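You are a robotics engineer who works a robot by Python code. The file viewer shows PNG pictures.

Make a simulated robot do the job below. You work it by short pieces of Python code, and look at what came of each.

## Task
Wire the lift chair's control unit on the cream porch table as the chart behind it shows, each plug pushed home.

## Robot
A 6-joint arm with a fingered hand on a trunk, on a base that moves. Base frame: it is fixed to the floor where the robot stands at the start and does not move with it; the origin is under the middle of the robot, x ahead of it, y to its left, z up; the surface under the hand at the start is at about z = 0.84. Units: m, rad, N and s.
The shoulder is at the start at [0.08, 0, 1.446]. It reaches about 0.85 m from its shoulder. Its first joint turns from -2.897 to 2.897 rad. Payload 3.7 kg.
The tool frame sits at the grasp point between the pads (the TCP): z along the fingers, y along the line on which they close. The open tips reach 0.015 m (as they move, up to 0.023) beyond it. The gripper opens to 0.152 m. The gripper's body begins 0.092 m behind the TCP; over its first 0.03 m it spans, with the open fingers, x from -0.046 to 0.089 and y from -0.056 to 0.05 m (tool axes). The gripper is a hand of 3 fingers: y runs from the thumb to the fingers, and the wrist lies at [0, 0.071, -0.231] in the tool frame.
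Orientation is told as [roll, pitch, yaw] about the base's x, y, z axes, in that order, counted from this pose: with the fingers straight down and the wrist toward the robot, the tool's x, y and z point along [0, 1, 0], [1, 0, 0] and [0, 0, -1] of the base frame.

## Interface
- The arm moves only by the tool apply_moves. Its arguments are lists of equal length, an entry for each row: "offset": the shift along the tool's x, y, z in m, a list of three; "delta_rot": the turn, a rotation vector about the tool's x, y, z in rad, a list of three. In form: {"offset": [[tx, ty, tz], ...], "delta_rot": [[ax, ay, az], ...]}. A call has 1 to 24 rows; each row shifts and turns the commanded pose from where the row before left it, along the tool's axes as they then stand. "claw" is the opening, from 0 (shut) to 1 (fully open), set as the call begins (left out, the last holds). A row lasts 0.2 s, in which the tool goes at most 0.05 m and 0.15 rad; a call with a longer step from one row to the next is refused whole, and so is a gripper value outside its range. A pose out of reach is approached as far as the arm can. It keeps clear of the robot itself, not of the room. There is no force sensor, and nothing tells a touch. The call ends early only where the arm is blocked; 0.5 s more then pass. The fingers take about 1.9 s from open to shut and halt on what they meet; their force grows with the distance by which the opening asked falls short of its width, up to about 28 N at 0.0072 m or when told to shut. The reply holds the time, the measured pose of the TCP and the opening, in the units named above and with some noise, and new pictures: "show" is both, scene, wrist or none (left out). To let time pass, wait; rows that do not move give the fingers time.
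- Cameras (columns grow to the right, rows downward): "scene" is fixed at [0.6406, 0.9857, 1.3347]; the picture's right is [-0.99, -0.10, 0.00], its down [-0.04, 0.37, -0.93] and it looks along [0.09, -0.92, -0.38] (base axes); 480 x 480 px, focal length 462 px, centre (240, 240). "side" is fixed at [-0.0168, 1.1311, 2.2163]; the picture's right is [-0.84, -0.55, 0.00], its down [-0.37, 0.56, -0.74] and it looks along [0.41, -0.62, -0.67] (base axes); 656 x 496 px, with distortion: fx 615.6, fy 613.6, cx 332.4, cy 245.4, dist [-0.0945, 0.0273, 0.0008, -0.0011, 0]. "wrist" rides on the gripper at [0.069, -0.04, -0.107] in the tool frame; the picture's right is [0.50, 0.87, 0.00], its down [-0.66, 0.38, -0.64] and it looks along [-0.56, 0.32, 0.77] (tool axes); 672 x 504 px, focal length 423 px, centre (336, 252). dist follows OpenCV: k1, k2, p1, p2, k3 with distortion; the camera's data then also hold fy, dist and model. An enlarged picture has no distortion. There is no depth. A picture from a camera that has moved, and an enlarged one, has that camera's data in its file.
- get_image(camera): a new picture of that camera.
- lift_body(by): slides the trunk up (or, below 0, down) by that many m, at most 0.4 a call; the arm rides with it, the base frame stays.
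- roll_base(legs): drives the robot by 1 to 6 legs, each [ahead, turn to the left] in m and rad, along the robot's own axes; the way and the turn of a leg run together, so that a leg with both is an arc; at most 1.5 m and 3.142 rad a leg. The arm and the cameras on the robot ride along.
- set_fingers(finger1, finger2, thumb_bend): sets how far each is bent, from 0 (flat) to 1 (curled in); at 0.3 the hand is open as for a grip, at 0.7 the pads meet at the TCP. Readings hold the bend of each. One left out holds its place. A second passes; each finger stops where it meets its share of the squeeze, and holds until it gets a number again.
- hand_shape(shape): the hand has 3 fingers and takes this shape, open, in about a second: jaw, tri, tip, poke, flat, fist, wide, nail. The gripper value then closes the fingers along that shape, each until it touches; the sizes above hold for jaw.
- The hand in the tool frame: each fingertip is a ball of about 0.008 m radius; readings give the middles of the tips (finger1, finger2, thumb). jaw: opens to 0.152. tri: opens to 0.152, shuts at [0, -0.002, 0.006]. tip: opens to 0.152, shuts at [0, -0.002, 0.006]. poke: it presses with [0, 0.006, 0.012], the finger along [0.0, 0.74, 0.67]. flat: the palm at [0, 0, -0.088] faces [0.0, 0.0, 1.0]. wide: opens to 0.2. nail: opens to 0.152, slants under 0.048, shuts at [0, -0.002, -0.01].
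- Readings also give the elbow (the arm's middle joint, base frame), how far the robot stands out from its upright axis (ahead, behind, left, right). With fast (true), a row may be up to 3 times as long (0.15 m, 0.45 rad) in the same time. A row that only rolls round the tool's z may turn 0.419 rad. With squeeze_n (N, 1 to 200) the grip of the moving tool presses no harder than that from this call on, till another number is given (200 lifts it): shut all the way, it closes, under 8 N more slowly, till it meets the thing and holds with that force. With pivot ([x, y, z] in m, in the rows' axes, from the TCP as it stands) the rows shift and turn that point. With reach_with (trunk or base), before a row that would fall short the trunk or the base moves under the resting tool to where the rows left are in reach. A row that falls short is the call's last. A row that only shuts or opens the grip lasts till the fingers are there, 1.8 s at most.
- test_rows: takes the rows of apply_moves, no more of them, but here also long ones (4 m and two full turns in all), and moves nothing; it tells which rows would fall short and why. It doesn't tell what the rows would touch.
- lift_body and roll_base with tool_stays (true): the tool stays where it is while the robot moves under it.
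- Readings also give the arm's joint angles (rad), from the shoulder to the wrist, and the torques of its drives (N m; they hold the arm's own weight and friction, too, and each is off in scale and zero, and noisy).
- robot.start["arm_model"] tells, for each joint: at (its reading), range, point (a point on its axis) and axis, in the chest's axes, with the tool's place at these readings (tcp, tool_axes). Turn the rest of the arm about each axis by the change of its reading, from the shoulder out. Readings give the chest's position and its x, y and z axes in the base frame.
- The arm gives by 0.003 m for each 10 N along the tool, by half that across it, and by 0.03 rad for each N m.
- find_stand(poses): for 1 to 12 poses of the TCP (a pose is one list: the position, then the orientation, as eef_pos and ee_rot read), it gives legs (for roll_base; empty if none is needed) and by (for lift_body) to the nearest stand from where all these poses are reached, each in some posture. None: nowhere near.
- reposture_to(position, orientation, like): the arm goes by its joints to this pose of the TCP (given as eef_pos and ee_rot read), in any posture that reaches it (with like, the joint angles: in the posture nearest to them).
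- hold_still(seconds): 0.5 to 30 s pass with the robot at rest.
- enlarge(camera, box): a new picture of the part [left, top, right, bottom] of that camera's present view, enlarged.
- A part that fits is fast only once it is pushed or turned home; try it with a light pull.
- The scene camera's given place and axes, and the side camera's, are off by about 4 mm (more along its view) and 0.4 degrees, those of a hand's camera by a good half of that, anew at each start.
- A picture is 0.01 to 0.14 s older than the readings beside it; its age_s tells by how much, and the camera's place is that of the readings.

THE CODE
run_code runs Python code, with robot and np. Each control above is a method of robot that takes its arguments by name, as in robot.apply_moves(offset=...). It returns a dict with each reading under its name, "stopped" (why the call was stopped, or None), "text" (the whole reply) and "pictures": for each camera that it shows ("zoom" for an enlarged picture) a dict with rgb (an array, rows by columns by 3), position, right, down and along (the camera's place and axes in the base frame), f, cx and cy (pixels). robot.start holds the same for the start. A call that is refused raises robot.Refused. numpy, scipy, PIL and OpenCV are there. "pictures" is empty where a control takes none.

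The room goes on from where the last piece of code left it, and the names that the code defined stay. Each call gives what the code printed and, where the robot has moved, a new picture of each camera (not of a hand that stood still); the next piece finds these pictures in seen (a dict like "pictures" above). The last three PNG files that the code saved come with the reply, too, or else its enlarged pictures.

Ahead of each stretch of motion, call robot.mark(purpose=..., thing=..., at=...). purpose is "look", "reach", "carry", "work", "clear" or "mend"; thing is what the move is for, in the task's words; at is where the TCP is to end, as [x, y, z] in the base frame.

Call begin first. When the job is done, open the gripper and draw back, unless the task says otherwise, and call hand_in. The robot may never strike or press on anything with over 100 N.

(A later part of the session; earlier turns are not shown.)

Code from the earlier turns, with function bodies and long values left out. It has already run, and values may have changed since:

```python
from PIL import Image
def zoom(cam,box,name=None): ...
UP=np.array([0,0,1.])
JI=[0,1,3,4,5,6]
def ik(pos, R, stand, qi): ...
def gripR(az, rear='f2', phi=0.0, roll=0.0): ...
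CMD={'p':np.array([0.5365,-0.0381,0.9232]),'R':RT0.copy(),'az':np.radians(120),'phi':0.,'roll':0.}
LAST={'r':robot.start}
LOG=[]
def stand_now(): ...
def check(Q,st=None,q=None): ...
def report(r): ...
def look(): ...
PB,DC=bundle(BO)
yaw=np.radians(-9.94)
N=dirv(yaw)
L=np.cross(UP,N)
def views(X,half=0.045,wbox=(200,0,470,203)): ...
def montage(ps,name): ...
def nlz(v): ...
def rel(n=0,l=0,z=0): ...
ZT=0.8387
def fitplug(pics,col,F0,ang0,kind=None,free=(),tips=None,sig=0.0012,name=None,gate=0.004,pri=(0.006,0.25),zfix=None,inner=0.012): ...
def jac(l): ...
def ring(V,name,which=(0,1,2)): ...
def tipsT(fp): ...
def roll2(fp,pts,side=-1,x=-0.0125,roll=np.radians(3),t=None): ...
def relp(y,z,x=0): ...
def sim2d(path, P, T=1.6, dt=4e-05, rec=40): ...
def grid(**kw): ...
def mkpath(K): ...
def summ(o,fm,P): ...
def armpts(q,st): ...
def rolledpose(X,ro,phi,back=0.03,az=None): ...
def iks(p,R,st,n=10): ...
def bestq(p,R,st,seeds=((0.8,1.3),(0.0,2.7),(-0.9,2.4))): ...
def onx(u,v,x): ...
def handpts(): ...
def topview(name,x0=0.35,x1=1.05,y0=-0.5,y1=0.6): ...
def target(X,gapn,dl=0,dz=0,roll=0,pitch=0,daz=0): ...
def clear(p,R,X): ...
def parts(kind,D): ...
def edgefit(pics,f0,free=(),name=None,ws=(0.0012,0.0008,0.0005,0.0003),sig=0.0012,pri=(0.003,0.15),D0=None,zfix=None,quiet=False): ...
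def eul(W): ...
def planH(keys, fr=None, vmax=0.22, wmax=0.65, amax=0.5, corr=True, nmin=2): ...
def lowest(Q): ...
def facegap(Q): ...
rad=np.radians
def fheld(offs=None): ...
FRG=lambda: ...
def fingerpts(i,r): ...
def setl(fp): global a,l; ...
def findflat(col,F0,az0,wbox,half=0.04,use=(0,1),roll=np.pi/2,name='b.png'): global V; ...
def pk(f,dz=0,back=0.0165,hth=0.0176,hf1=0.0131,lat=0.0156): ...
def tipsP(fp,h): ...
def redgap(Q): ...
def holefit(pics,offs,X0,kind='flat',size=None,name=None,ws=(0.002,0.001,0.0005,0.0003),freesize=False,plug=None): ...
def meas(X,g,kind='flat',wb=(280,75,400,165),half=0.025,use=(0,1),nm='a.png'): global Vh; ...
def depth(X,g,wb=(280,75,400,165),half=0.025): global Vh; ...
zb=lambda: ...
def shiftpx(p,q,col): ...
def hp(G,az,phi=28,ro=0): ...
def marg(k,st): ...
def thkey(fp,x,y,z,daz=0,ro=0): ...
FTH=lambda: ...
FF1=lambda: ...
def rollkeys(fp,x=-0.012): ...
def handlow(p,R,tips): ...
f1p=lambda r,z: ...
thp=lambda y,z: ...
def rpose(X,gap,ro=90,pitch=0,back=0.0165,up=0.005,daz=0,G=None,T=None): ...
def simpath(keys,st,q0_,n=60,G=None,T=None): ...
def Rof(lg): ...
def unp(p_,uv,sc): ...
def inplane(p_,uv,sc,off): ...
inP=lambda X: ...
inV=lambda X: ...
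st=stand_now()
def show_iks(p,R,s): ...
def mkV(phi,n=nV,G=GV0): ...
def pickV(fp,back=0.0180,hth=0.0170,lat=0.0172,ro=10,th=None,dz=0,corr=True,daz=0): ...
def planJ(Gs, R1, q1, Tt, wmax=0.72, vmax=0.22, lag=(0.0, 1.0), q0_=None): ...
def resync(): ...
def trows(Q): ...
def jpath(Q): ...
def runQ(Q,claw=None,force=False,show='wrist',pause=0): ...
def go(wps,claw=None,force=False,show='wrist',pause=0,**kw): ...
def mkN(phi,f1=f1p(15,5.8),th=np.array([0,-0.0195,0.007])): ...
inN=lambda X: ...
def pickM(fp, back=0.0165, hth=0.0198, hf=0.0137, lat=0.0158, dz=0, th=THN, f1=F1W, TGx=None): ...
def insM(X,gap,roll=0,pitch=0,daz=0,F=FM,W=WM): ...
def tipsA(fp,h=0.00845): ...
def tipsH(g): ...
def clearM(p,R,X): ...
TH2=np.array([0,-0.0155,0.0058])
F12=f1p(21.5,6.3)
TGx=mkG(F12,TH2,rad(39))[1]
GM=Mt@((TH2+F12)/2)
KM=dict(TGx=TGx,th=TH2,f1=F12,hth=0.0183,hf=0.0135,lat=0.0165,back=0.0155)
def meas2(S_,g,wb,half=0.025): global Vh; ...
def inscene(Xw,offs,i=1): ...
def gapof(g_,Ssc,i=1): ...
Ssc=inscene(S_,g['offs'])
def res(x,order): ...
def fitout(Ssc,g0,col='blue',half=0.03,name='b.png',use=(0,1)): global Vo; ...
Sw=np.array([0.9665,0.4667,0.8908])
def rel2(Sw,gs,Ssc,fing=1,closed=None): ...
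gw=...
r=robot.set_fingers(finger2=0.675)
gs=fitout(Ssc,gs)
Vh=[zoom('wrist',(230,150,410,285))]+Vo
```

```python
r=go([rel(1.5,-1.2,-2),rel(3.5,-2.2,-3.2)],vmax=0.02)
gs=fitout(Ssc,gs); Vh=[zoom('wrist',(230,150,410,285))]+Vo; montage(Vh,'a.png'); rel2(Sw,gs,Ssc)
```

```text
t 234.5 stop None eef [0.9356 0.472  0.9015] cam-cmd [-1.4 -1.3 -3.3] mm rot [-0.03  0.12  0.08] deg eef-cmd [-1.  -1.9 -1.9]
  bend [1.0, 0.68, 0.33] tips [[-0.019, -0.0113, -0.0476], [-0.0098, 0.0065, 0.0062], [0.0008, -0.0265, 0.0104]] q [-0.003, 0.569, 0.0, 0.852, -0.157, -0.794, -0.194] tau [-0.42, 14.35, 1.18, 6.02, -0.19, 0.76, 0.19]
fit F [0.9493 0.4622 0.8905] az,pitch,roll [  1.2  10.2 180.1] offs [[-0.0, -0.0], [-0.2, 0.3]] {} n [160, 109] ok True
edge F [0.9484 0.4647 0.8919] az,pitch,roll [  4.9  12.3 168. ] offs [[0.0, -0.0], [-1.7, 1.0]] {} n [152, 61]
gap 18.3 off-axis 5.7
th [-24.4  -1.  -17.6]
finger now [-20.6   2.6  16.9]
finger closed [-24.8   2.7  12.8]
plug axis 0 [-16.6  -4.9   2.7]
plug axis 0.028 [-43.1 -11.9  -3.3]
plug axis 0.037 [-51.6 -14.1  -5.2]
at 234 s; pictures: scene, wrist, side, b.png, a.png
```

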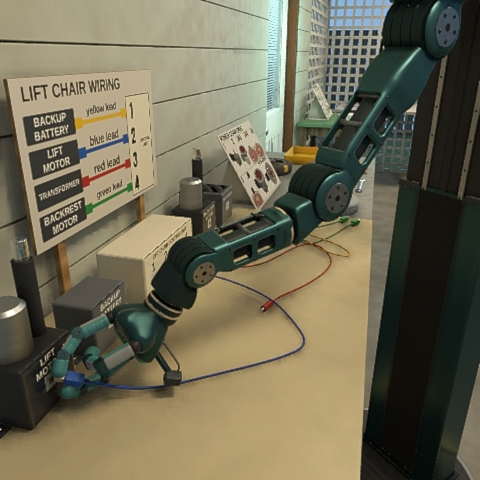

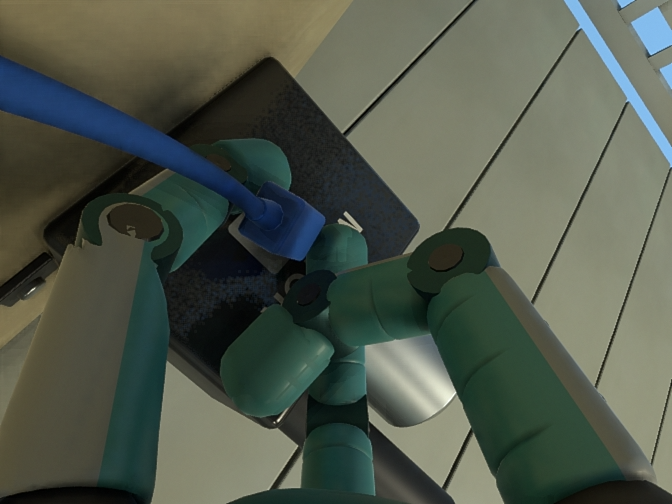

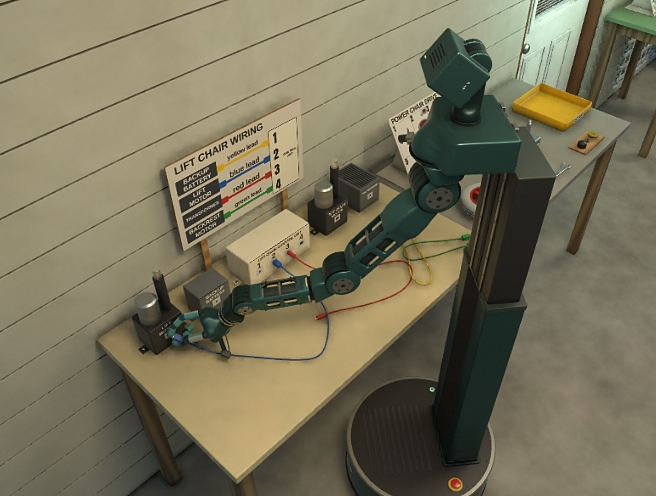

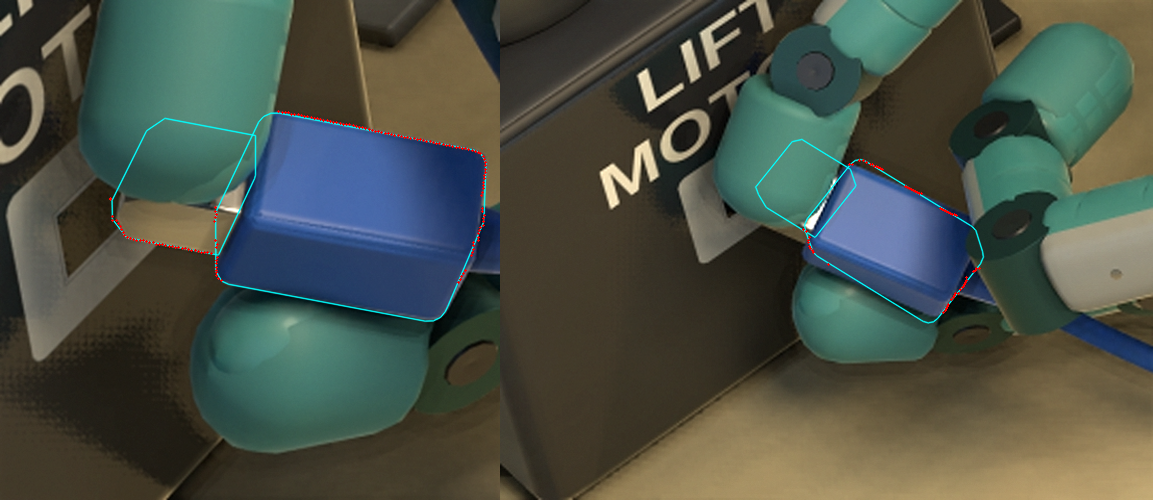

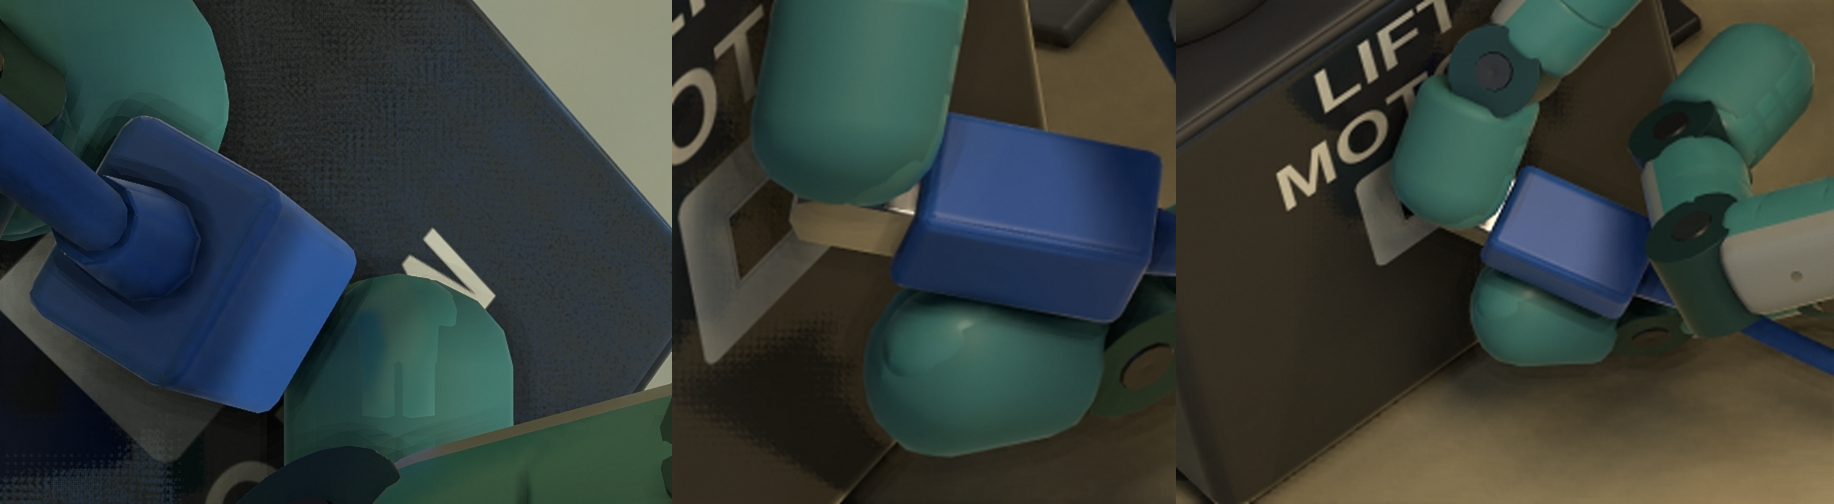

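```python
WM2=np.array([[-0.83,-0.474,0.293],[-0.137,-0.337,-0.932],[0.541,-0.813,0.215]]); u_,_,vt_=np.linalg.svd(WM2); WM2=u_@vt_
tht=np.array(LAST['r']['fingertips'][2]); P=lambda n,l_,h: np.r_[(Sw+(n*N+l_*L)/1000)[:2],ZT+h/1000]
Q=planH([(P(-40,-3,24),yaw+rad(4),rad(-3),rad(163)),(P(-65,-8,16),yaw+rad(15),rad(-2),rad(135)),(P(-90,-14,18),yaw+rad(32),0,rad(105))],fr=(tht,WM2),vmax=0.1,wmax=0.55,corr=False)
print(check(Q),(lowest(Q)*1000).round(),(facegap(Q)*1000).round())
for k in Q:
    R=gripR(k[3],'f2',k[4],k[5]); print([round(((k[:3]+R@np.array(t))[2]-ZT)*1000) for t in LAST['r']['fingertips'][1:]],end=' ')
t=trows(Q); print(t['text'])
for az in (5,15,25):
    p,R=pickM(dict(F=np.array([0.885,0.465]),ang=[rad(az)]),**KM); print(az,show_iks(p,R,st)[:1])
```

```text
{'n': 14, 'margin': 0.201, 'err': 0.0246, 'jump': 0.24, 'q': array([-0.31,  0.85,  0.43, -0.95, -1.34, -0.66])} [16. 16. 17. 19. 22. 25. 28. 32. 36. 39. 43. 46. 49. 51.] [39. 43. 47. 50. 53. 57. 60. 63. 66. 70. 74. 78. 82. 85.]
[68, 34] [62, 28] [57, 24] [53, 22] [49, 19] [45, 18] [41, 16] [39, 16] [36, 16] [33, 16] [30, 16] [28, 17] [25, 18] [24, 18] would fall short: row 9, 10, 11, 12, 13 (row 9: the arm is stretched; short by 0.004 m and 0.07 rad; the last pose is in reach with the trunk moved by -0.05 m; with reach_with the robot looks for a place from which the rows are in reach)
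fingertips at the last pose, as now bent (base frame): [[0.851, 0.478, 0.914], [0.863, 0.5, 0.862], [0.874, 0.468, 0.856]]
5 []
15 []
25 [([-0.31, 0.68, 0.51, -1.42, -1.11, -0.82], 0.48)]
at 234 s; pictures: scene, wrist, side
```

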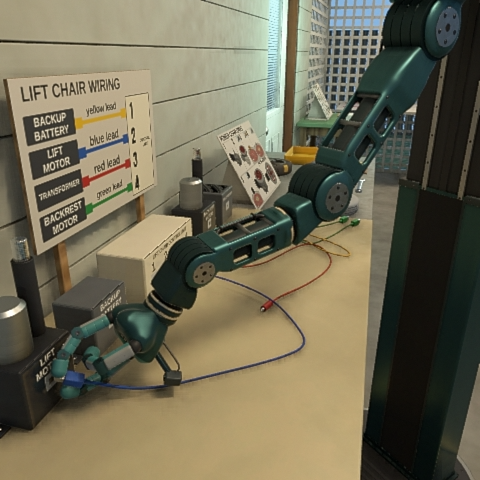

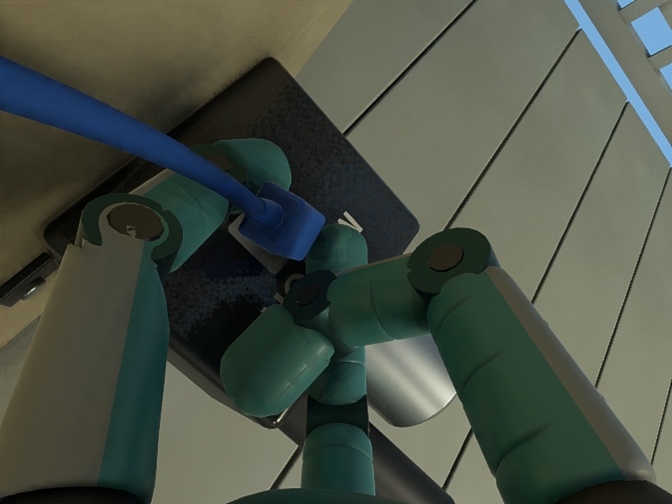

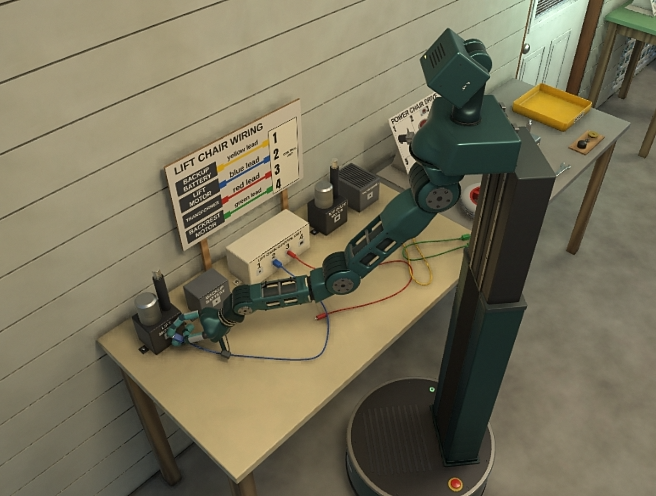

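```python
Q=planH([(P(-55,-6,24),yaw+rad(7),rad(-2),rad(166)),(P(-100,-20,16),yaw+rad(24),rad(-1),rad(143)),(P(-135,-40,18),yaw+rad(42),0,rad(110))],fr=(tht,WM2),vmax=0.1,wmax=0.55,corr=False)
t=trows(Q); print(check(Q),(lowest(Q)*1000).round(),t['text']); assert 'every row' in t['text']
robot.mark(purpose='mend',thing='blue plug: lower it to the table',at=Q[-1,:3].tolist())
r=runQ(Q)
Xt=LAST['p']+LAST['R']@tht; V=views(Xt,half=0.07,wbox=(170,80,500,328)); montage(V,'a.png')
```

```text
{'n': 15, 'margin': 0.655, 'err': 0.0, 'jump': 0.08, 'q': array([-0.32,  0.54,  1.03, -0.85, -1.35, -0.95])} [15. 14. 14. 15. 17. 19. 21. 25. 29. 32. 36. 40. 43. 47. 48.] every row is in reach
fingertips at the last pose, as now bent (base frame): [[0.804, 0.451, 0.915], [0.809, 0.479, 0.865], [0.825, 0.45, 0.856]]
t 238.0 stop None eef [0.8055 0.4663 0.8647] cam-cmd [ 1.1 -1.8 -1.7] mm rot [ 0.06  0.35 -0.13] deg eef-cmd [-0.3 -1.4 -1.2]
  bend [1.0, 0.68, 0.33] tips [[-0.019, -0.0113, -0.0476], [-0.0111, 0.0059, 0.0063], [0.0008, -0.0265, 0.0104]] q [-0.326, 0.531, 0.0, 1.038, -0.848, -1.363, -0.951] tau [-0.84, 13.57, 1.17, 4.81, -0.84, 0.11, 0.21]
at 238 s; pictures: scene, wrist, side, a.png
```

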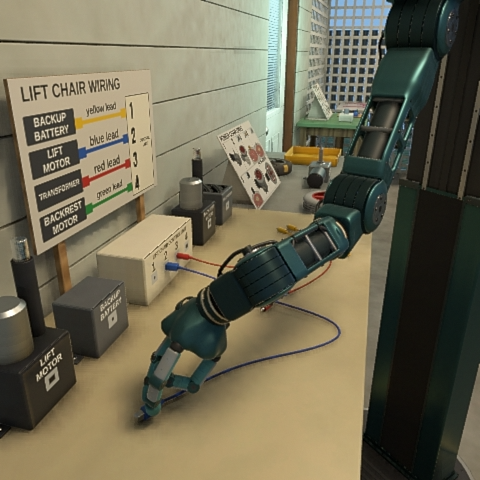

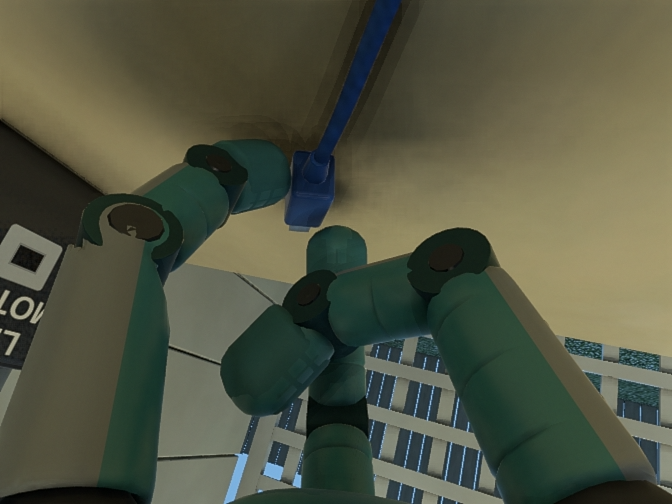

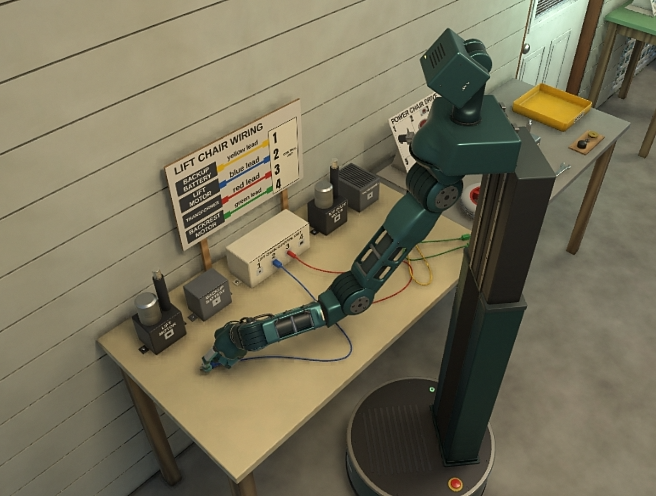

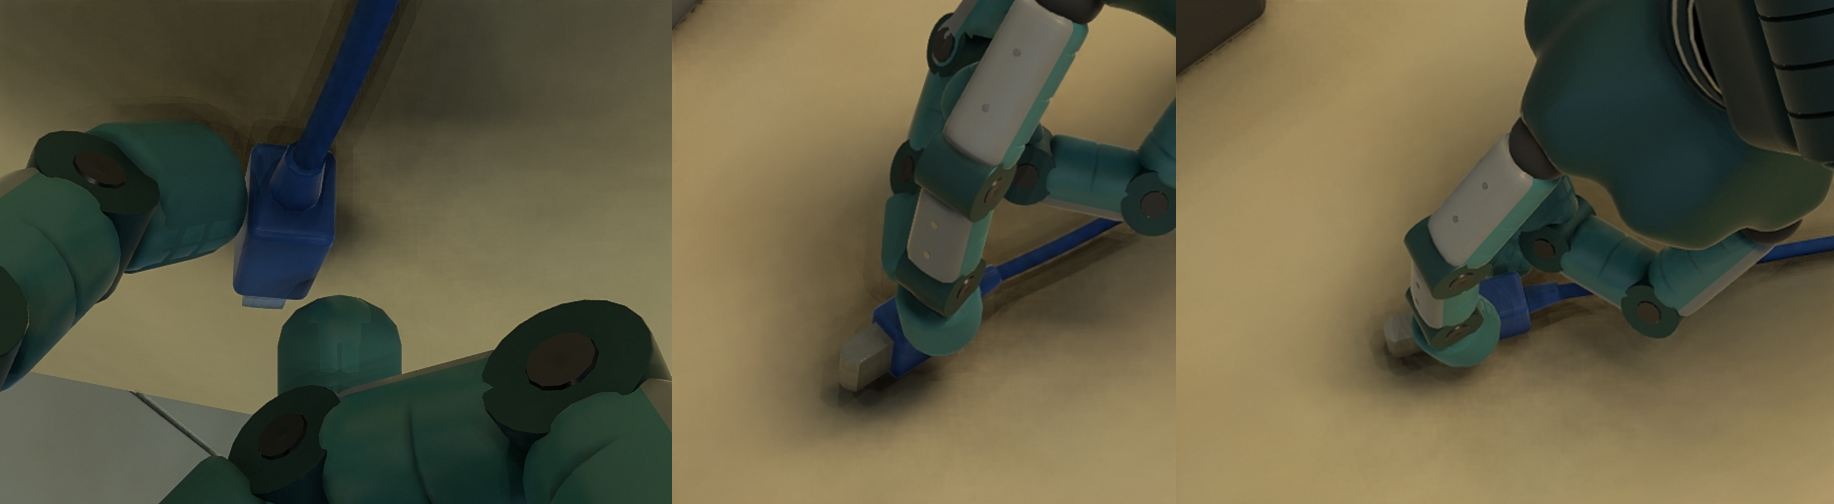

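```python
for lg in LOG:
    if 57<lg['t']<78 or 104<lg['t']<128 or 216<lg['t']<224:
        X_=PB['s3'] if lg['t']<100 else PB['s2'] if lg['t']<200 else PB['lm']; J=jac(lg)
        print('%.1f'%lg['t'],nlz(np.array(lg['eef_pos'])-X_).round(1),lg['bend'],'tau',np.array(lg['joint torques'])[JI],'n',(J.T@N).round(2))
```

```text
58.1 [-37.6  -6.    8.9] [0.71, 0.95, 0.35] tau [-0.64  6.62  4.85  0.59  0.32 -0.03] n [ 0.09  0.55  0.21 -0.    0.2  -0.08]
58.8 [-35.6  -7.2   9.4] [0.71, 0.95, 0.35] tau [ 0.51  8.66  5.59  0.55  0.68 -0.26] n [ 0.09  0.55  0.21 -0.    0.2  -0.08]
59.3 [-33.6  -6.8   8.6] [0.71, 0.95, 0.35] tau [ 0.13  9.18  6.73  0.58  1.   -0.4 ] n [ 0.09  0.55  0.21  0.    0.2  -0.08]
60.2 [-30.1  -7.5   7.8] [0.71, 0.95, 0.35] tau [-0.2  10.37  7.05  0.74  1.3  -0.58] n [ 0.09  0.55  0.21  0.    0.2  -0.08]
60.9 [-32.5  -7.    8.1] [0.71, 0.95, 0.35] tau [-1.07  4.63  4.96  0.67 -0.16  0.26] n [ 0.09  0.55  0.21  0.    0.2  -0.08]
61.9 [-49.5  -4.4   8.3] [0.75, 0.95, 0.67] tau [-0.25  6.32  5.26  0.57  0.29  0.01] n [ 0.09  0.55  0.21 -0.    0.2  -0.08]
63.1 [-49.   -4.8   8.5] [0.61, 0.95, 0.59] tau [-0.21  5.39  5.48  0.54  0.33  0.  ] n [ 0.09  0.55  0.21 -0.    0.2  -0.08]
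65.2 [-54.5   0.3  -6.3] [0.61, 0.95, 0.59] tau [-0.76  5.34  5.95 -0.09  0.88 -0.09] n [ 0.09  0.53  0.21 -0.07  0.18 -0.07]
65.9 [-54.6   4.   -6. ] [0.61, 0.95, 0.59] tau [-0.75  4.74  5.89 -0.18  0.82 -0.09] n [ 0.1   0.53  0.21 -0.07  0.18 -0.06]
67.1 [-54.2   3.6  -6.2] [0.69, 0.95, 0.68] tau [-0.61  4.16  5.69 -0.12  0.68  0.13] n [ 0.1   0.53  0.21 -0.07  0.18 -0.06]
68.4 [-52.4   2.4  -3.1] [0.69, 0.95, 0.69] tau [ 0.91 10.19  7.99 -0.58  2.28 -0.79] n [ 0.09  0.53  0.21 -0.07  0.18 -0.07]
69.3 [-46.7   1.8  -2.2] [0.69, 0.95, 0.68] tau [ 1.05 13.    9.46 -0.73  2.82 -1.16] n [ 0.09  0.53  0.21 -0.07  0.18 -0.07]
70.4 [-47.6   2.6  -2.1] [0.68, 0.95, 0.68] tau [ 0.23  4.67  6.95 -0.14  0.74 -0.11] n [ 0.1   0.52  0.2  -0.07  0.18 -0.06]
71.5 [-49.4   2.1  -1.4] [0.63, 0.95, 0.61] tau [ 0.24  4.95  6.12 -0.18  0.74 -0.03] n [ 0.09  0.52  0.2  -0.07  0.18 -0.06]
72.6 [-50.    4.    6.3] [0.63, 0.95, 0.61] tau [-0.37  5.75  6.29 -0.44  0.62  0.  ] n [ 0.1   0.5   0.19 -0.08  0.18 -0.06]
73.9 [-51.8   4.1   5.2] [0.7, 0.95, 0.65] tau [ 0.74  6.5   6.62 -0.53  0.86 -0.28] n [ 0.1   0.5   0.19 -0.08  0.18 -0.06]
75.4 [-44.2   3.4   2.9] [0.69, 0.95, 0.67] tau [ 0.66 11.83  9.57 -1.29  2.69 -1.04] n [ 0.09  0.51  0.19 -0.08  0.18 -0.06]
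75.9 [-44.2   3.6   3.3] [0.69, 0.95, 0.67] tau [ 2.15 13.33 10.88 -1.62  2.96 -1.48] n [ 0.09  0.51  0.2  -0.08  0.18 -0.06]
76.9 [-45.2   3.3   5.1] [0.7, 0.95, 0.65] tau [-2.11  3.1   6.19 -0.13  0.14  0.32] n [ 0.09  0.5   0.19 -0.08  0.18 -0.06]
104.5 [-73.   13.2  91.7] [0.71, 0.95, 0.35] tau [ 0.18  9.46  5.33 -0.81 -0.11 -0.09] n [ 0.17  0.27  0.09 -0.1   0.15 -0.07]
105.9 [-72.9  15.   17.3] [0.71, 0.95, 0.35] tau [-0.19 10.37  4.81 -0.94  0.11  0.11] n [ 0.17  0.27  0.09 -0.1   0.15 -0.07]
107.0 [-46.2  13.9   8.9] [0.75, 0.95, 0.67] tau [ 0.31 11.21  5.   -0.72 -0.08  0.05] n [ 0.17  0.3   0.11 -0.11  0.16 -0.08]
110.1 [-105.1  -11.9   28.7] [0.75, 0.95, 0.67] tau [-0.13  1.98  5.98 -0.08  0.97 -0.09] n [ 0.14  0.4   0.1  -0.09  0.15 -0.06]
111.0 [-105.   -11.6   29.1] [0.62, 0.95, 0.67] tau [-0.51  2.33  6.05 -0.14  0.84 -0.03] n [ 0.14  0.4   0.1  -0.09  0.15 -0.06]
112.5 [-70.4 -28.1 -27.4] [0.62, 0.95, 0.67] tau [-0.34  2.71  4.85 -0.24  0.69  0.12] n [ 0.13  0.45  0.15 -0.08  0.15 -0.06]
113.4 [-71.6 -26.8 -35.7] [0.62, 0.95, 0.67] tau [-1.14  3.6   5.05 -0.25  0.72  0.13] n [ 0.13  0.46  0.16 -0.08  0.15 -0.06]
114.2 [-71.3 -26.8 -36. ] [0.71, 0.95, 0.67] tau [-0.54  3.62  6.33 -0.16  0.89 -0.11] n [ 0.13  0.46  0.16 -0.08  0.15 -0.06]
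116.0 [-99.7  14.4 -33. ] [0.71, 0.95, 0.67] tau [-0.91  2.91  5.67 -0.38  0.95  0.02] n [ 0.17  0.41  0.14 -0.1   0.13 -0.06]
116.9 [-99.7  14.7 -33.2] [0.6, 0.95, 0.67] tau [-0.17  3.21  5.63 -0.28  0.82 -0.1 ] n [ 0.17  0.41  0.14 -0.1   0.13 -0.06]
118.9 [-78.8  20.8 -32.8] [0.6, 0.95, 0.67] tau [-0.34  2.6   6.16 -0.05  0.76  0.04] n [ 0.17  0.47  0.16 -0.06  0.15 -0.06]
119.7 [-78.9  19.5 -35.8] [0.6, 0.95, 0.67] tau [-0.92  2.29  5.74  0.08  0.9  -0.03] n [ 0.17  0.47  0.16 -0.06  0.15 -0.06]
120.7 [-79.1  16.8 -33.9] [0.65, 0.95, 0.67] tau [-1.97  0.53  2.1   0.47 -0.32  0.83] n [ 0.17  0.47  0.16 -0.06  0.15 -0.06]
122.2 [-80.   19.8 -12.8] [0.65, 0.95, 0.67] tau [-0.89  2.22  6.19 -0.04  0.78  0.  ] n [ 0.17  0.45  0.14 -0.07  0.15 -0.06]
123.3 [-81.1  22.6 -29.6] [0.65, 0.95, 0.67] tau [-0.87  3.45  5.77 -0.14  0.91  0.09] n [ 0.17  0.46  0.16 -0.06  0.15 -0.06]
124.1 [-80.9  22.8 -29.3] [0.6, 0.95, 0.35] tau [-0.43  2.92  6.03  0.    0.77 -0.06] n [ 0.17  0.46  0.16 -0.06  0.15 -0.06]
125.3 [-78.2  22.7 -32. ] [0.6, 0.95, 0.67] tau [ 0.08  3.47  6.12  0.35  0.36 -0.03] n [ 0.18  0.49  0.17 -0.04  0.16 -0.07]
125.9 [-78.6  20.9 -34.5] [0.6, 0.95, 0.67] tau [-1.    3.3   6.24  0.3   0.5  -0.04] n [ 0.18  0.49  0.17 -0.04  0.16 -0.07]
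127.2 [-77.1  20.4 -31.9] [0.67, 0.95, 0.35] tau [-1.18  1.33  4.34  0.22  0.04  0.34] n [ 0.18  0.49  0.17 -0.04  0.16 -0.07]
216.7 [-48.9  -9.8  11.6] [1.0, 0.68, 0.34] tau [-0.48 13.81  5.76 -0.14  0.7   0.16] n [ 0.5   0.32  0.13 -0.09  0.07  0.08]
217.6 [-39.4  -7.    9.9] [1.0, 0.68, 0.34] tau [-0.38 13.72  6.51 -0.19  0.68  0.34] n [ 0.51  0.32  0.13 -0.08  0.06  0.08]
218.9 [-30.3  -7.3  11.5] [1.0, 0.7, 0.34] tau [ 3.22 15.56  5.94 -0.45  0.86  0.56] n [ 0.51  0.32  0.14 -0.08  0.07  0.08]
219.7 [-22.4  -7.7  11.9] [1.0, 0.71, 0.34] tau [ 0.36 15.87  6.09 -0.28  1.1   0.38] n [ 0.5   0.33  0.14 -0.07  0.07  0.08]
220.4 [-22.8  -5.5  10.8] [1.0, 0.71, 0.34] tau [ 1.67 16.88  6.85 -0.31  1.34  0.38] n [ 0.51  0.33  0.15 -0.07  0.07  0.08]
221.2 [-23.8  -5.4  11.1] [1.0, 0.7, 0.34] tau [-3.74 14.83  6.75 -0.03  1.2   0.03] n [ 0.51  0.32  0.14 -0.07  0.07  0.08]
221.9 [-26.1  -3.5  11.4] [1.0, 0.69, 0.34] tau [-4.04 14.38  6.29  0.1   0.91 -0.16] n [ 0.51  0.32  0.14 -0.07  0.06  0.08]
223.3 [-27.6  -3.7  10.9] [1.0, 0.67, 0.34] tau [-0.31 15.18  5.82 -0.12  0.95  0.22] n [ 0.51  0.32  0.14 -0.07  0.06  0.08]
at 238 s; pictures: none, as the robot has not moved
```

```python
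for lg in LOG:
    if 127<lg['t']<149:
        J=jac(lg); R=Rof(lg); th_=nlz(np.array(lg['eef_pos'])+R@np.array(lg['fingertips'][2])-PB['s2']); f_=nlz(np.array(lg['eef_pos'])+R@np.array(lg['fingertips'][0])-PB['s2'])
        print('%.1f'%lg['t'],nlz(np.array(lg['eef_pos'])-PB['s2']).round(1),lg['bend'],'th',th_.round(0),'f1',f_.round(0),'tau',np.array(lg['joint torques'])[JI],'n',(J.T@N).round(2))
```

```text
127.2 [-77.1  20.4 -31.9] [0.67, 0.95, 0.35] th [-66.  38. -27.] f1 [-66.  14. -37.] tau [-1.18  1.33  4.34  0.22  0.04  0.34] n [ 0.18  0.49  0.17 -0.04  0.16 -0.07]
128.1 [-77.6  21.4 -33.5] [0.68, 0.95, 0.35] th [-67.  38. -29.] f1 [-68.  12. -38.] tau [-0.03  2.17  4.23  0.21  0.25  0.07] n [ 0.18  0.49  0.17 -0.04  0.16 -0.07]
131.7 [-57.    8.8  14.3] [0.68, 0.95, 0.35] th [-48.  12.  -4.] f1 [-47.   7.  22.] tau [-0.24  9.47  5.36 -0.82  0.07 -0.03] n [ 0.16  0.28  0.09 -0.09  0.15 -0.07]
132.6 [-43.7   7.2   7.8] [0.68, 0.95, 0.35] th [-36.   9. -11.] f1 [-33.   5.  16.] tau [-0.4  10.87  5.27 -0.88 -0.05  0.  ] n [ 0.16  0.3   0.11 -0.1   0.15 -0.07]
133.8 [-36.    8.4   8.7] [0.69, 0.95, 0.35] th [-28.  10. -10.] f1 [-26.   6.  15.] tau [ 1.35 12.61  5.22 -1.44  0.51 -0.28] n [ 0.16  0.31  0.11 -0.1   0.15 -0.07]
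134.7 [-31.1   9.5   9.5] [0.7, 0.95, 0.35] th [-23.  11. -10.] f1 [-23.   7.  16.] tau [ 1.82 13.71  5.8  -1.65  0.84 -0.64] n [ 0.16  0.31  0.12 -0.1   0.15 -0.07]
135.7 [-22.6   7.8   8.4] [0.7, 0.95, 0.35] th [-14.   9. -11.] f1 [-15.   5.  15.] tau [ 2.94 13.67  5.92 -1.59  1.   -0.58] n [ 0.16  0.32  0.12 -0.1   0.15 -0.07]
137.0 [-24.4   6.5   6.5] [0.67, 0.95, 0.35] th [-16.   8. -13.] f1 [-13.   9.  19.] tau [ 1.56 17.41  8.05 -2.85  1.49 -1.36] n [ 0.16  0.32  0.12 -0.1   0.15 -0.07]
138.4 [-52.8  -1.    6.7] [0.63, 0.95, 0.35] th [-45.   1. -13.] f1 [-36.   1.  22.] tau [-1.07  9.93  4.93 -0.94  0.12  0.03] n [ 0.15  0.3   0.1  -0.09  0.15 -0.07]
139.4 [-50.8  -0.3  10.7] [0.63, 0.95, 0.35] th [-46.  -0. -10.] f1 [-32.   3.  24.] tau [ 0.27 10.91  4.63 -0.85  0.03  0.2 ] n [ 0.15  0.3   0.1  -0.1   0.15 -0.07]
140.5 [-50.7  -0.3  10.7] [0.72, 0.95, 0.35] th [-45.  -0. -10.] f1 [-47.  -1.  13.] tau [-0.3   9.64  5.37 -0.94  0.    0.1 ] n [ 0.15  0.3   0.1  -0.1   0.15 -0.07]
141.9 [-43.8  -0.   12. ] [0.73, 0.95, 0.35] th [-38.   1.  -9.] f1 [-41.  -1.  12.] tau [ 2.75 15.29  6.72 -1.69  2.45 -1.47] n [ 0.15  0.31  0.11 -0.1   0.16 -0.07]
142.9 [-37.6  -0.9  12.3] [0.73, 0.95, 0.35] th [-32.  -0.  -9.] f1 [-35.  -1.  13.] tau [ 2.64 16.73  7.77 -2.23  3.21 -1.94] n [ 0.15  0.31  0.11 -0.1   0.16 -0.07]
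143.5 [-37.4  -0.6  12.8] [0.74, 0.95, 0.35] th [-33.  -0. -10.] f1 [-36.  -1.  13.] tau [ 3.75 19.23  7.7  -2.35  4.41 -2.47] n [ 0.15  0.32  0.11 -0.1   0.16 -0.07]
144.8 [-42.9   0.9  11.9] [0.72, 0.95, 0.35] th [-38.   1.  -8.] f1 [-38.   0.  15.] tau [-0.92  9.85  4.95 -0.96 -0.02  0.09] n [ 0.15  0.31  0.1  -0.1   0.15 -0.07]
145.7 [-44.5   0.2  10.6] [0.6, 0.95, 0.35] th [-39.   1.  -9.] f1 [-23.   6.  27.] tau [-0.49 10.07  4.87 -0.99 -0.02  0.07] n [ 0.15  0.31  0.1  -0.1   0.15 -0.07]
at 238 s; pictures: none, as the robot has not moved
```

```python
V=views(Xt,half=0.045,wbox=(230,125,400,252)); z=ZT+0.00845
f=fitplug(V,'blue',np.r_[0.828,0.478,z],[rad(45),0,np.pi/2],zfix=z,pri=(0.01,np.array([0.3,0.01,0.01])),gate=0.006,inner=0.006)
fp=edgefit(V,f,name='b.png',zfix=z,pri=(0.003,np.array([0.15,0.02,0.02]))); setl(fp); tipsA(fp); fp['F'][2]=z
KM=dict(TGx=TGx,th=TH2,f1=F12,hth=0.0183,hf=0.0135,lat=0.0165,back=0.019)
p0,R0=pickM(fp,**KM); p1,R1=pickM(fp,dz=0.025,**KM); qs=[q_ for q_ in iks(p1,R1,st,14) if q_[5]<0]; print(qs,show_iks(p0,R0,st))
```

```text
fit F [0.8298 0.4791 0.8476] az,pitch,roll [53.   0.3 89.4] offs [[-0.0, -0.0], [0.5, 1.5], [-0.0, 1.8]] {} n [163, 152, 186] ok True
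edge F [0.8308 0.4803 0.847 ] az,pitch,roll [53.4  0.3 85.2] offs [[-0.0, 0.0], [-0.6, 2.3], [-0.8, 2.8]] {} n [113, 135, 144]
f2 along -12.0 left 13.3 height by plug 26.4 by table 26.2
th along -27.2 left -16.3 height by plug 16.3 by table 16.1
[array([-0.2349,  0.2753,  0.    ,  1.3192, -1.0587, -0.6739, -1.5354])] [([-0.23, 0.29, 1.2, -1.18, -0.63, -1.38], 1.17), ([-0.24, 0.29, 1.2, 1.96, 0.63, 1.76], 0.33)]
at 238 s; pictures: b.png
```

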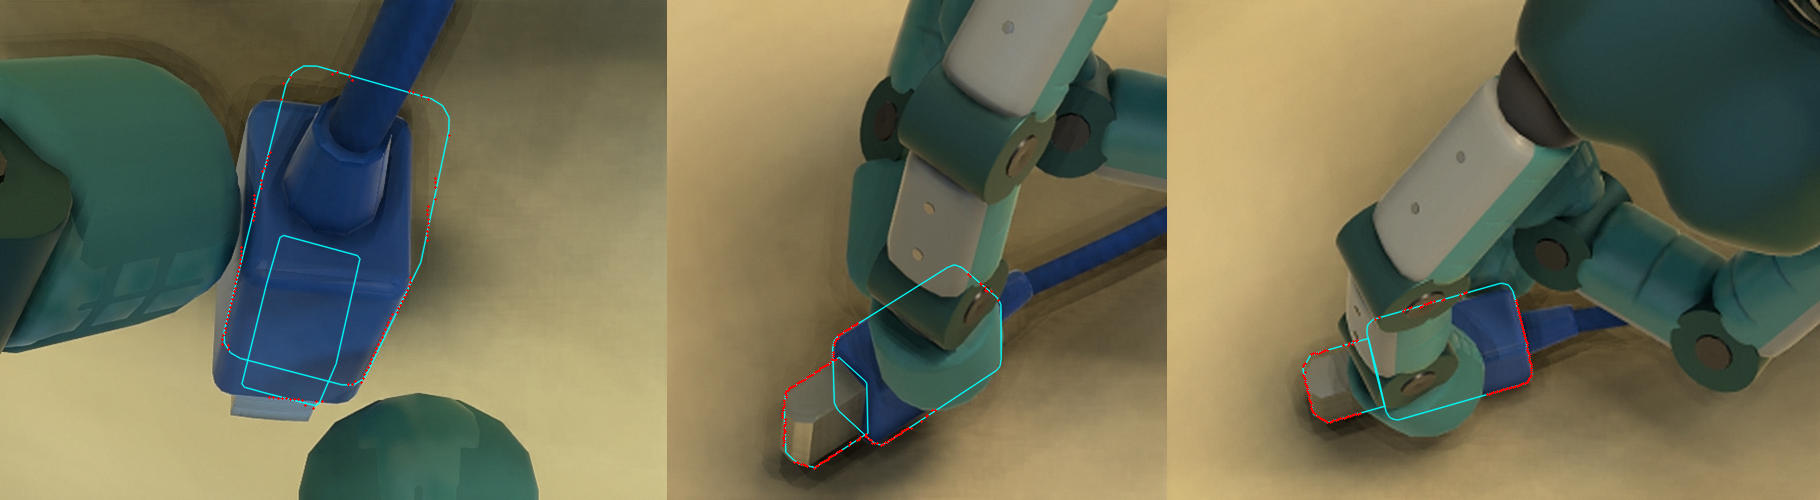

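```python
import inspect
print(fp['F'],np.degrees(fp['ang']))
V=views(fp['F'],half=0.07,wbox=(0,0,672,504)); montage(V,'a.png')
ps=robot.get_image(camera='side')['pictures']['side']; Image.fromarray(ps['rgb']).save('b.png')
print(LAST['r']['fingertips'],LAST['r']['bend'],CMD, KM)
print(p0,p1,R1,qs[0],GM)
```

```text
[0.8308 0.4803 0.8471] [53.4094  0.2775 85.1994]
[[-0.019, -0.0113, -0.0476], [-0.0111, 0.0059, 0.0063], [0.0008, -0.0265, 0.0104]] [1.0, 0.68, 0.33] {'p': array([0.8058, 0.4677, 0.8659]), 'R': array([[-0.6433, -0.6416,  0.4178],
       [-0.5367,  0.767 ,  0.3516],
       [-0.5461,  0.002 , -0.8377]]), 'az': np.float64(10.571656241892512), 'phi': np.float64(-0.5148011658373404), 'roll': np.float64(0.2747703869680771)} {'TGx': array([[ 0.6282, -0.5785,  0.5203],
       [-0.4576, -0.8155, -0.3542],
       [ 0.6292, -0.0155, -0.7771]]), 'th': array([ 0.    , -0.0155,  0.0058]), 'f1': array([0.0186, 0.0107, 0.0063]), 'hth': 0.0183, 'hf': 0.0135, 'lat': 0.0165, 'back': 0.019}
[0.8164 0.4539 0.8542] [0.8164 0.4539 0.8792] [[ 0.1471 -0.8778  0.4558]
 [-0.8916  0.0818  0.4453]
 [-0.4282 -0.4719 -0.7707]] [-0.2349  0.2753  0.      1.3192 -1.0587 -0.6739 -1.5354] [-0.0093 -0.0024  0.006 ]
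at 238 s; pictures: a.png, b.png
```

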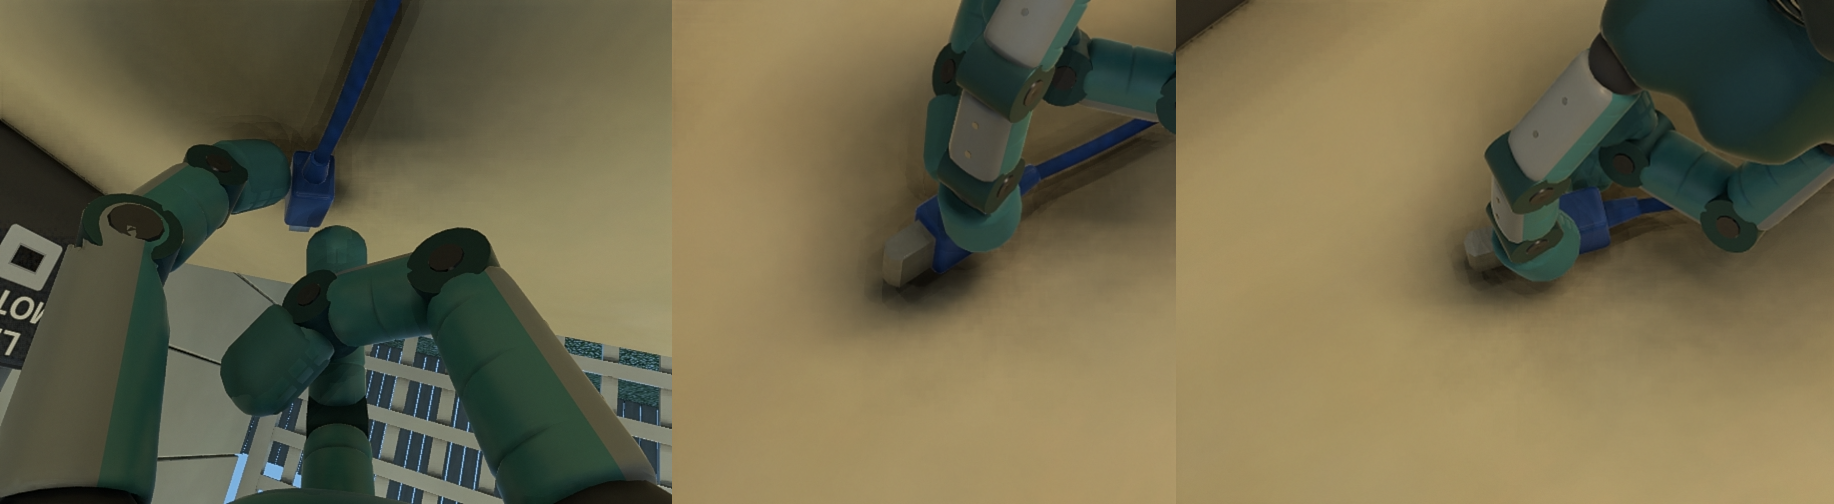

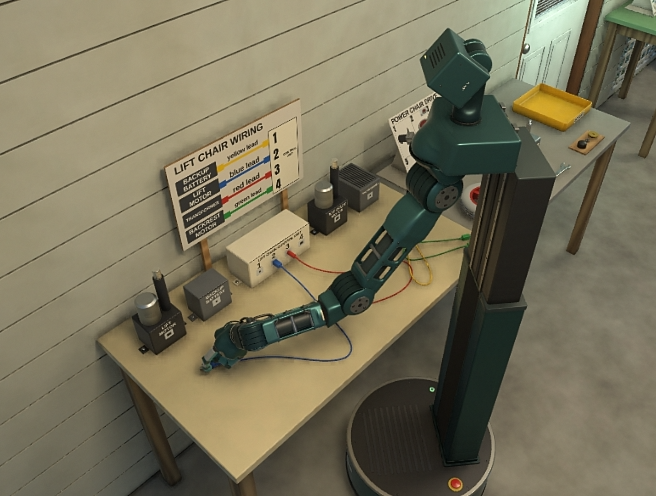

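```python
robot.mark(purpose='mend',thing='blue lead plug for the lift motor',at=p1.round(4).tolist())
r=go([rel(0,0,30)])
Q=planJ([(1,p1+R1@GM)],R1,qs[0],GM,wmax=0.5)
print(len(Q),check(Q),lowest(Q).min()); print(trows(Q)['text'][:200])
```

```text
t 239.1 stop None eef [0.8057 0.4667 0.8944] cam-cmd [-0.8 -1.6 -2.1] mm rot [ 0.05  0.42 -0.02] deg eef-cmd [-0.1 -1.  -1.5]
  bend [1.0, 0.67, 0.33] tips [[-0.019, -0.0113, -0.0476], [-0.0123, 0.0066, 0.0061], [0.0008, -0.0265, 0.0104]] q [-0.326, 0.522, 0.0, 1.168, -0.833, -1.443, -1.044] tau [-0.02, 13.08, 1.08, 5.86, -0.78, 0.28, 0.26]
12 {'n': 12, 'margin': 0.589, 'err': 0.0, 'jump': 0.08, 'q': array([-0.23,  0.28,  1.32, -1.06, -0.67, -1.53])} 0.07779257759033131
every row is in reach
fingertips at the last pose, as now bent (base frame): [[0.8, 0.447, 0.928], [0.81, 0.466, 0.875], [0.842, 0.455, 0.882]]
at 239 s; pictures: scene, wrist, side
```

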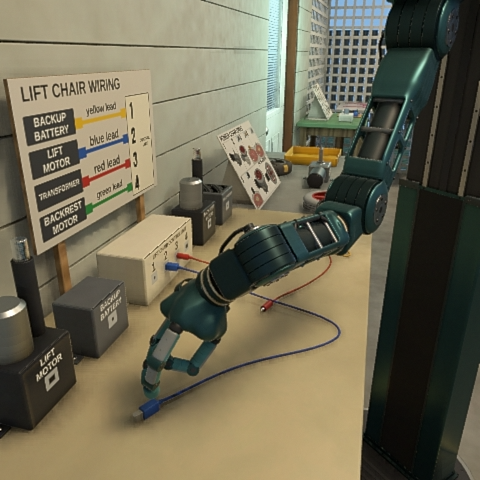

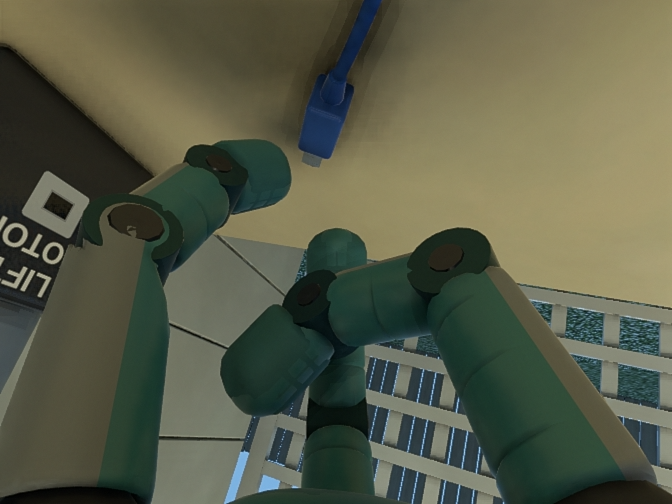

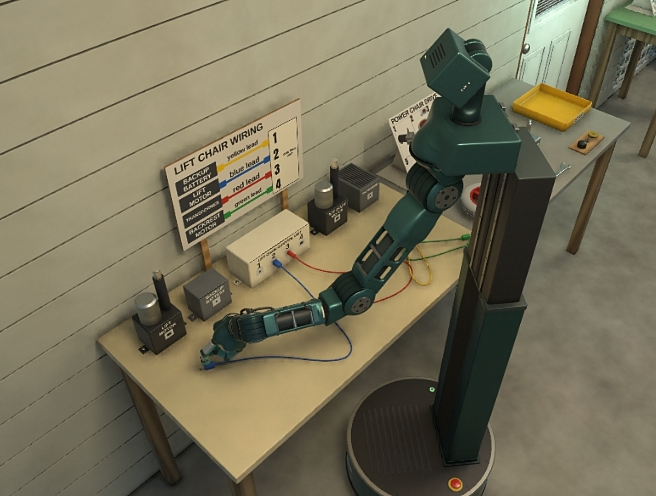

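```python
fp=findflat('blue',fp['F'],fp['ang'][0],(250,40,420,180),use=(0,1,2))
print(fp['F'],np.degrees(fp['ang']))
```

```text
fit F [0.8334 0.4797 0.8479] az,pitch,roll [53.4  0.2 90. ] offs [[0.0, -0.1], [-1.3, 1.4], [-2.6, 1.6]] {} n [132, 145, 155] ok True
edge F [0.8336 0.48   0.8478] az,pitch,roll [53.5  0.3 89.8] offs [[0.0, -0.0], [-1.3, 1.6], [-2.7, 1.7]] {} n [269, 272, 242]
[0.8336 0.48   0.8478] [53.5212  0.2596 89.8086]
at 239 s; pictures: b.png
```

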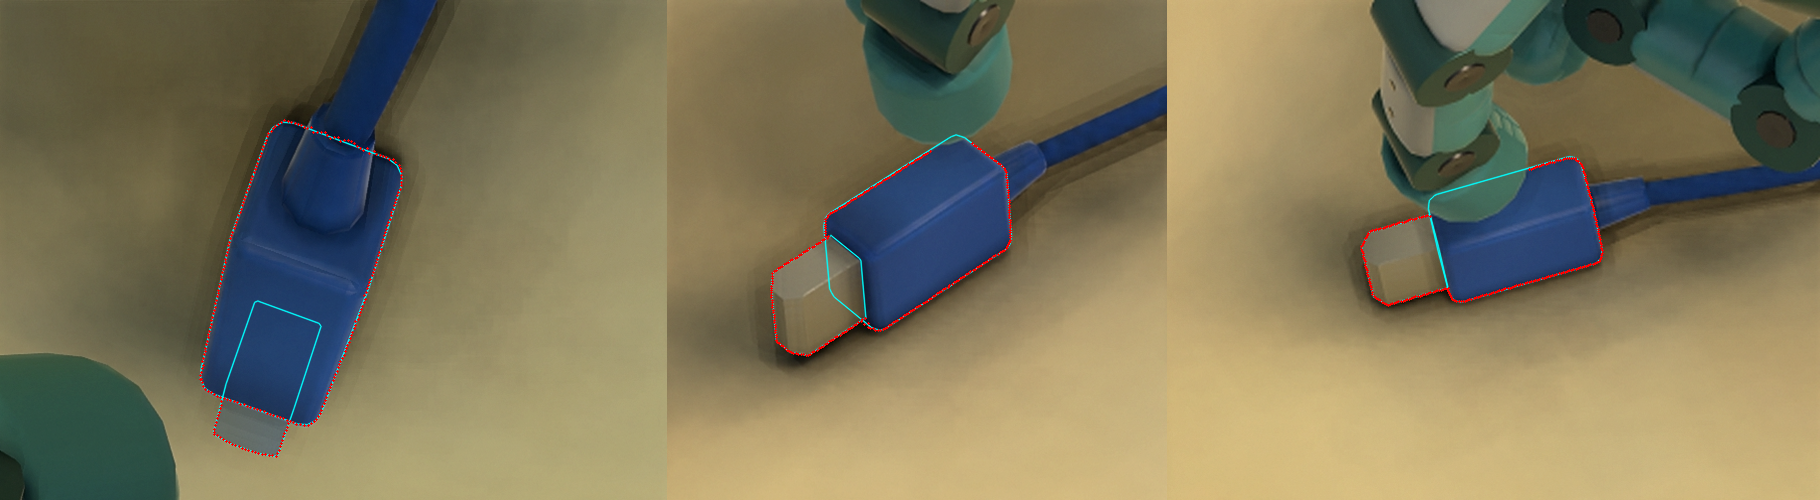

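```python
p0,R0=pickM(fp,dz=0,**KM); p1,R1=pickM(fp,dz=0.025,**KM)
st=stand_now(); q1,e=ik(p1,R1,st,qs[0]); print(e,q1)
Q=planJ([(1,p1+R1@GM)],R1,q1,GM,wmax=0.55); print(len(Q),check(Q))
robot.mark(purpose='reach',thing='blue lead plug for the lift motor',at=p0.round(4).tolist())
r=runQ(Q,claw=0.095)
r=robot.set_fingers(finger1=1.0,finger2=0.585); report(r); look()
fp=findflat('blue',fp['F'],fp['ang'][0],(270,110,450,260),use=(0,1))
tipsA(fp)
```

```text
3.0241019950365717e-07 [-0.2277  0.2802  0.      1.3092 -1.0585 -0.6634 -1.5354]
11 {'n': 11, 'margin': 0.591, 'err': 0.0, 'jump': 0.09, 'q': array([-0.23,  0.28,  1.31, -1.06, -0.66, -1.54])}
t 241.8 stop None eef [0.8178 0.4529 0.8777] cam-cmd [-0.7 -1.7 -1.6] mm rot [ 0.21  0.08 -0.08] deg eef-cmd [-1.5 -0.7 -1.5]
  bend [0.72, 0.72, 0.66] tips [[0.0057, 0.0047, 0.002], [-0.0062, 0.0028, 0.002], [0.0002, -0.009, 0.0017]] q [-0.237, 0.272, 0.0, 1.319, -1.063, -0.672, -1.525] tau [-1.39, 10.92, 1.1, 5.77, -0.65, 0.4, 0.27]
t 243.1 stop None eef [0.8178 0.4534 0.8779] eef-cmd [-1.5 -0.2 -1.3]
  bend [0.92, 0.58, 0.66] tips [[-0.0202, -0.011, -0.0313], [-0.0267, 0.0149, 0.0064], [0.0002, -0.0163, 0.0064]] q [-0.237, 0.274, 0.0, 1.319, -1.063, -0.674, -1.524] tau [-0.1, 10.01, 1.44, 6.22, -0.61, 0.39, 0.2]
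cam-cmd [-0.7 -1.2 -1.5] rot [ 0.29  0.11 -0.11]
fit F [0.8312 0.4786 0.8475] az,pitch,roll [53.5  0.  89.7] offs [[0.0, -0.0], [1.3, 1.0]] {} n [155, 135] ok True
edge F [0.8313 0.4786 0.8476] az,pitch,roll [53.4  0.2 89.6] offs [[0.0, -0.0], [1.4, 0.8]] {} n [249, 226]
f2 along -14.5 left 22.5 height by plug 38.2 by table 38.6
th along -17.2 left -18.5 height by plug 41.2 by table 41.6
at 243 s; pictures: scene, wrist, side, b.png
```

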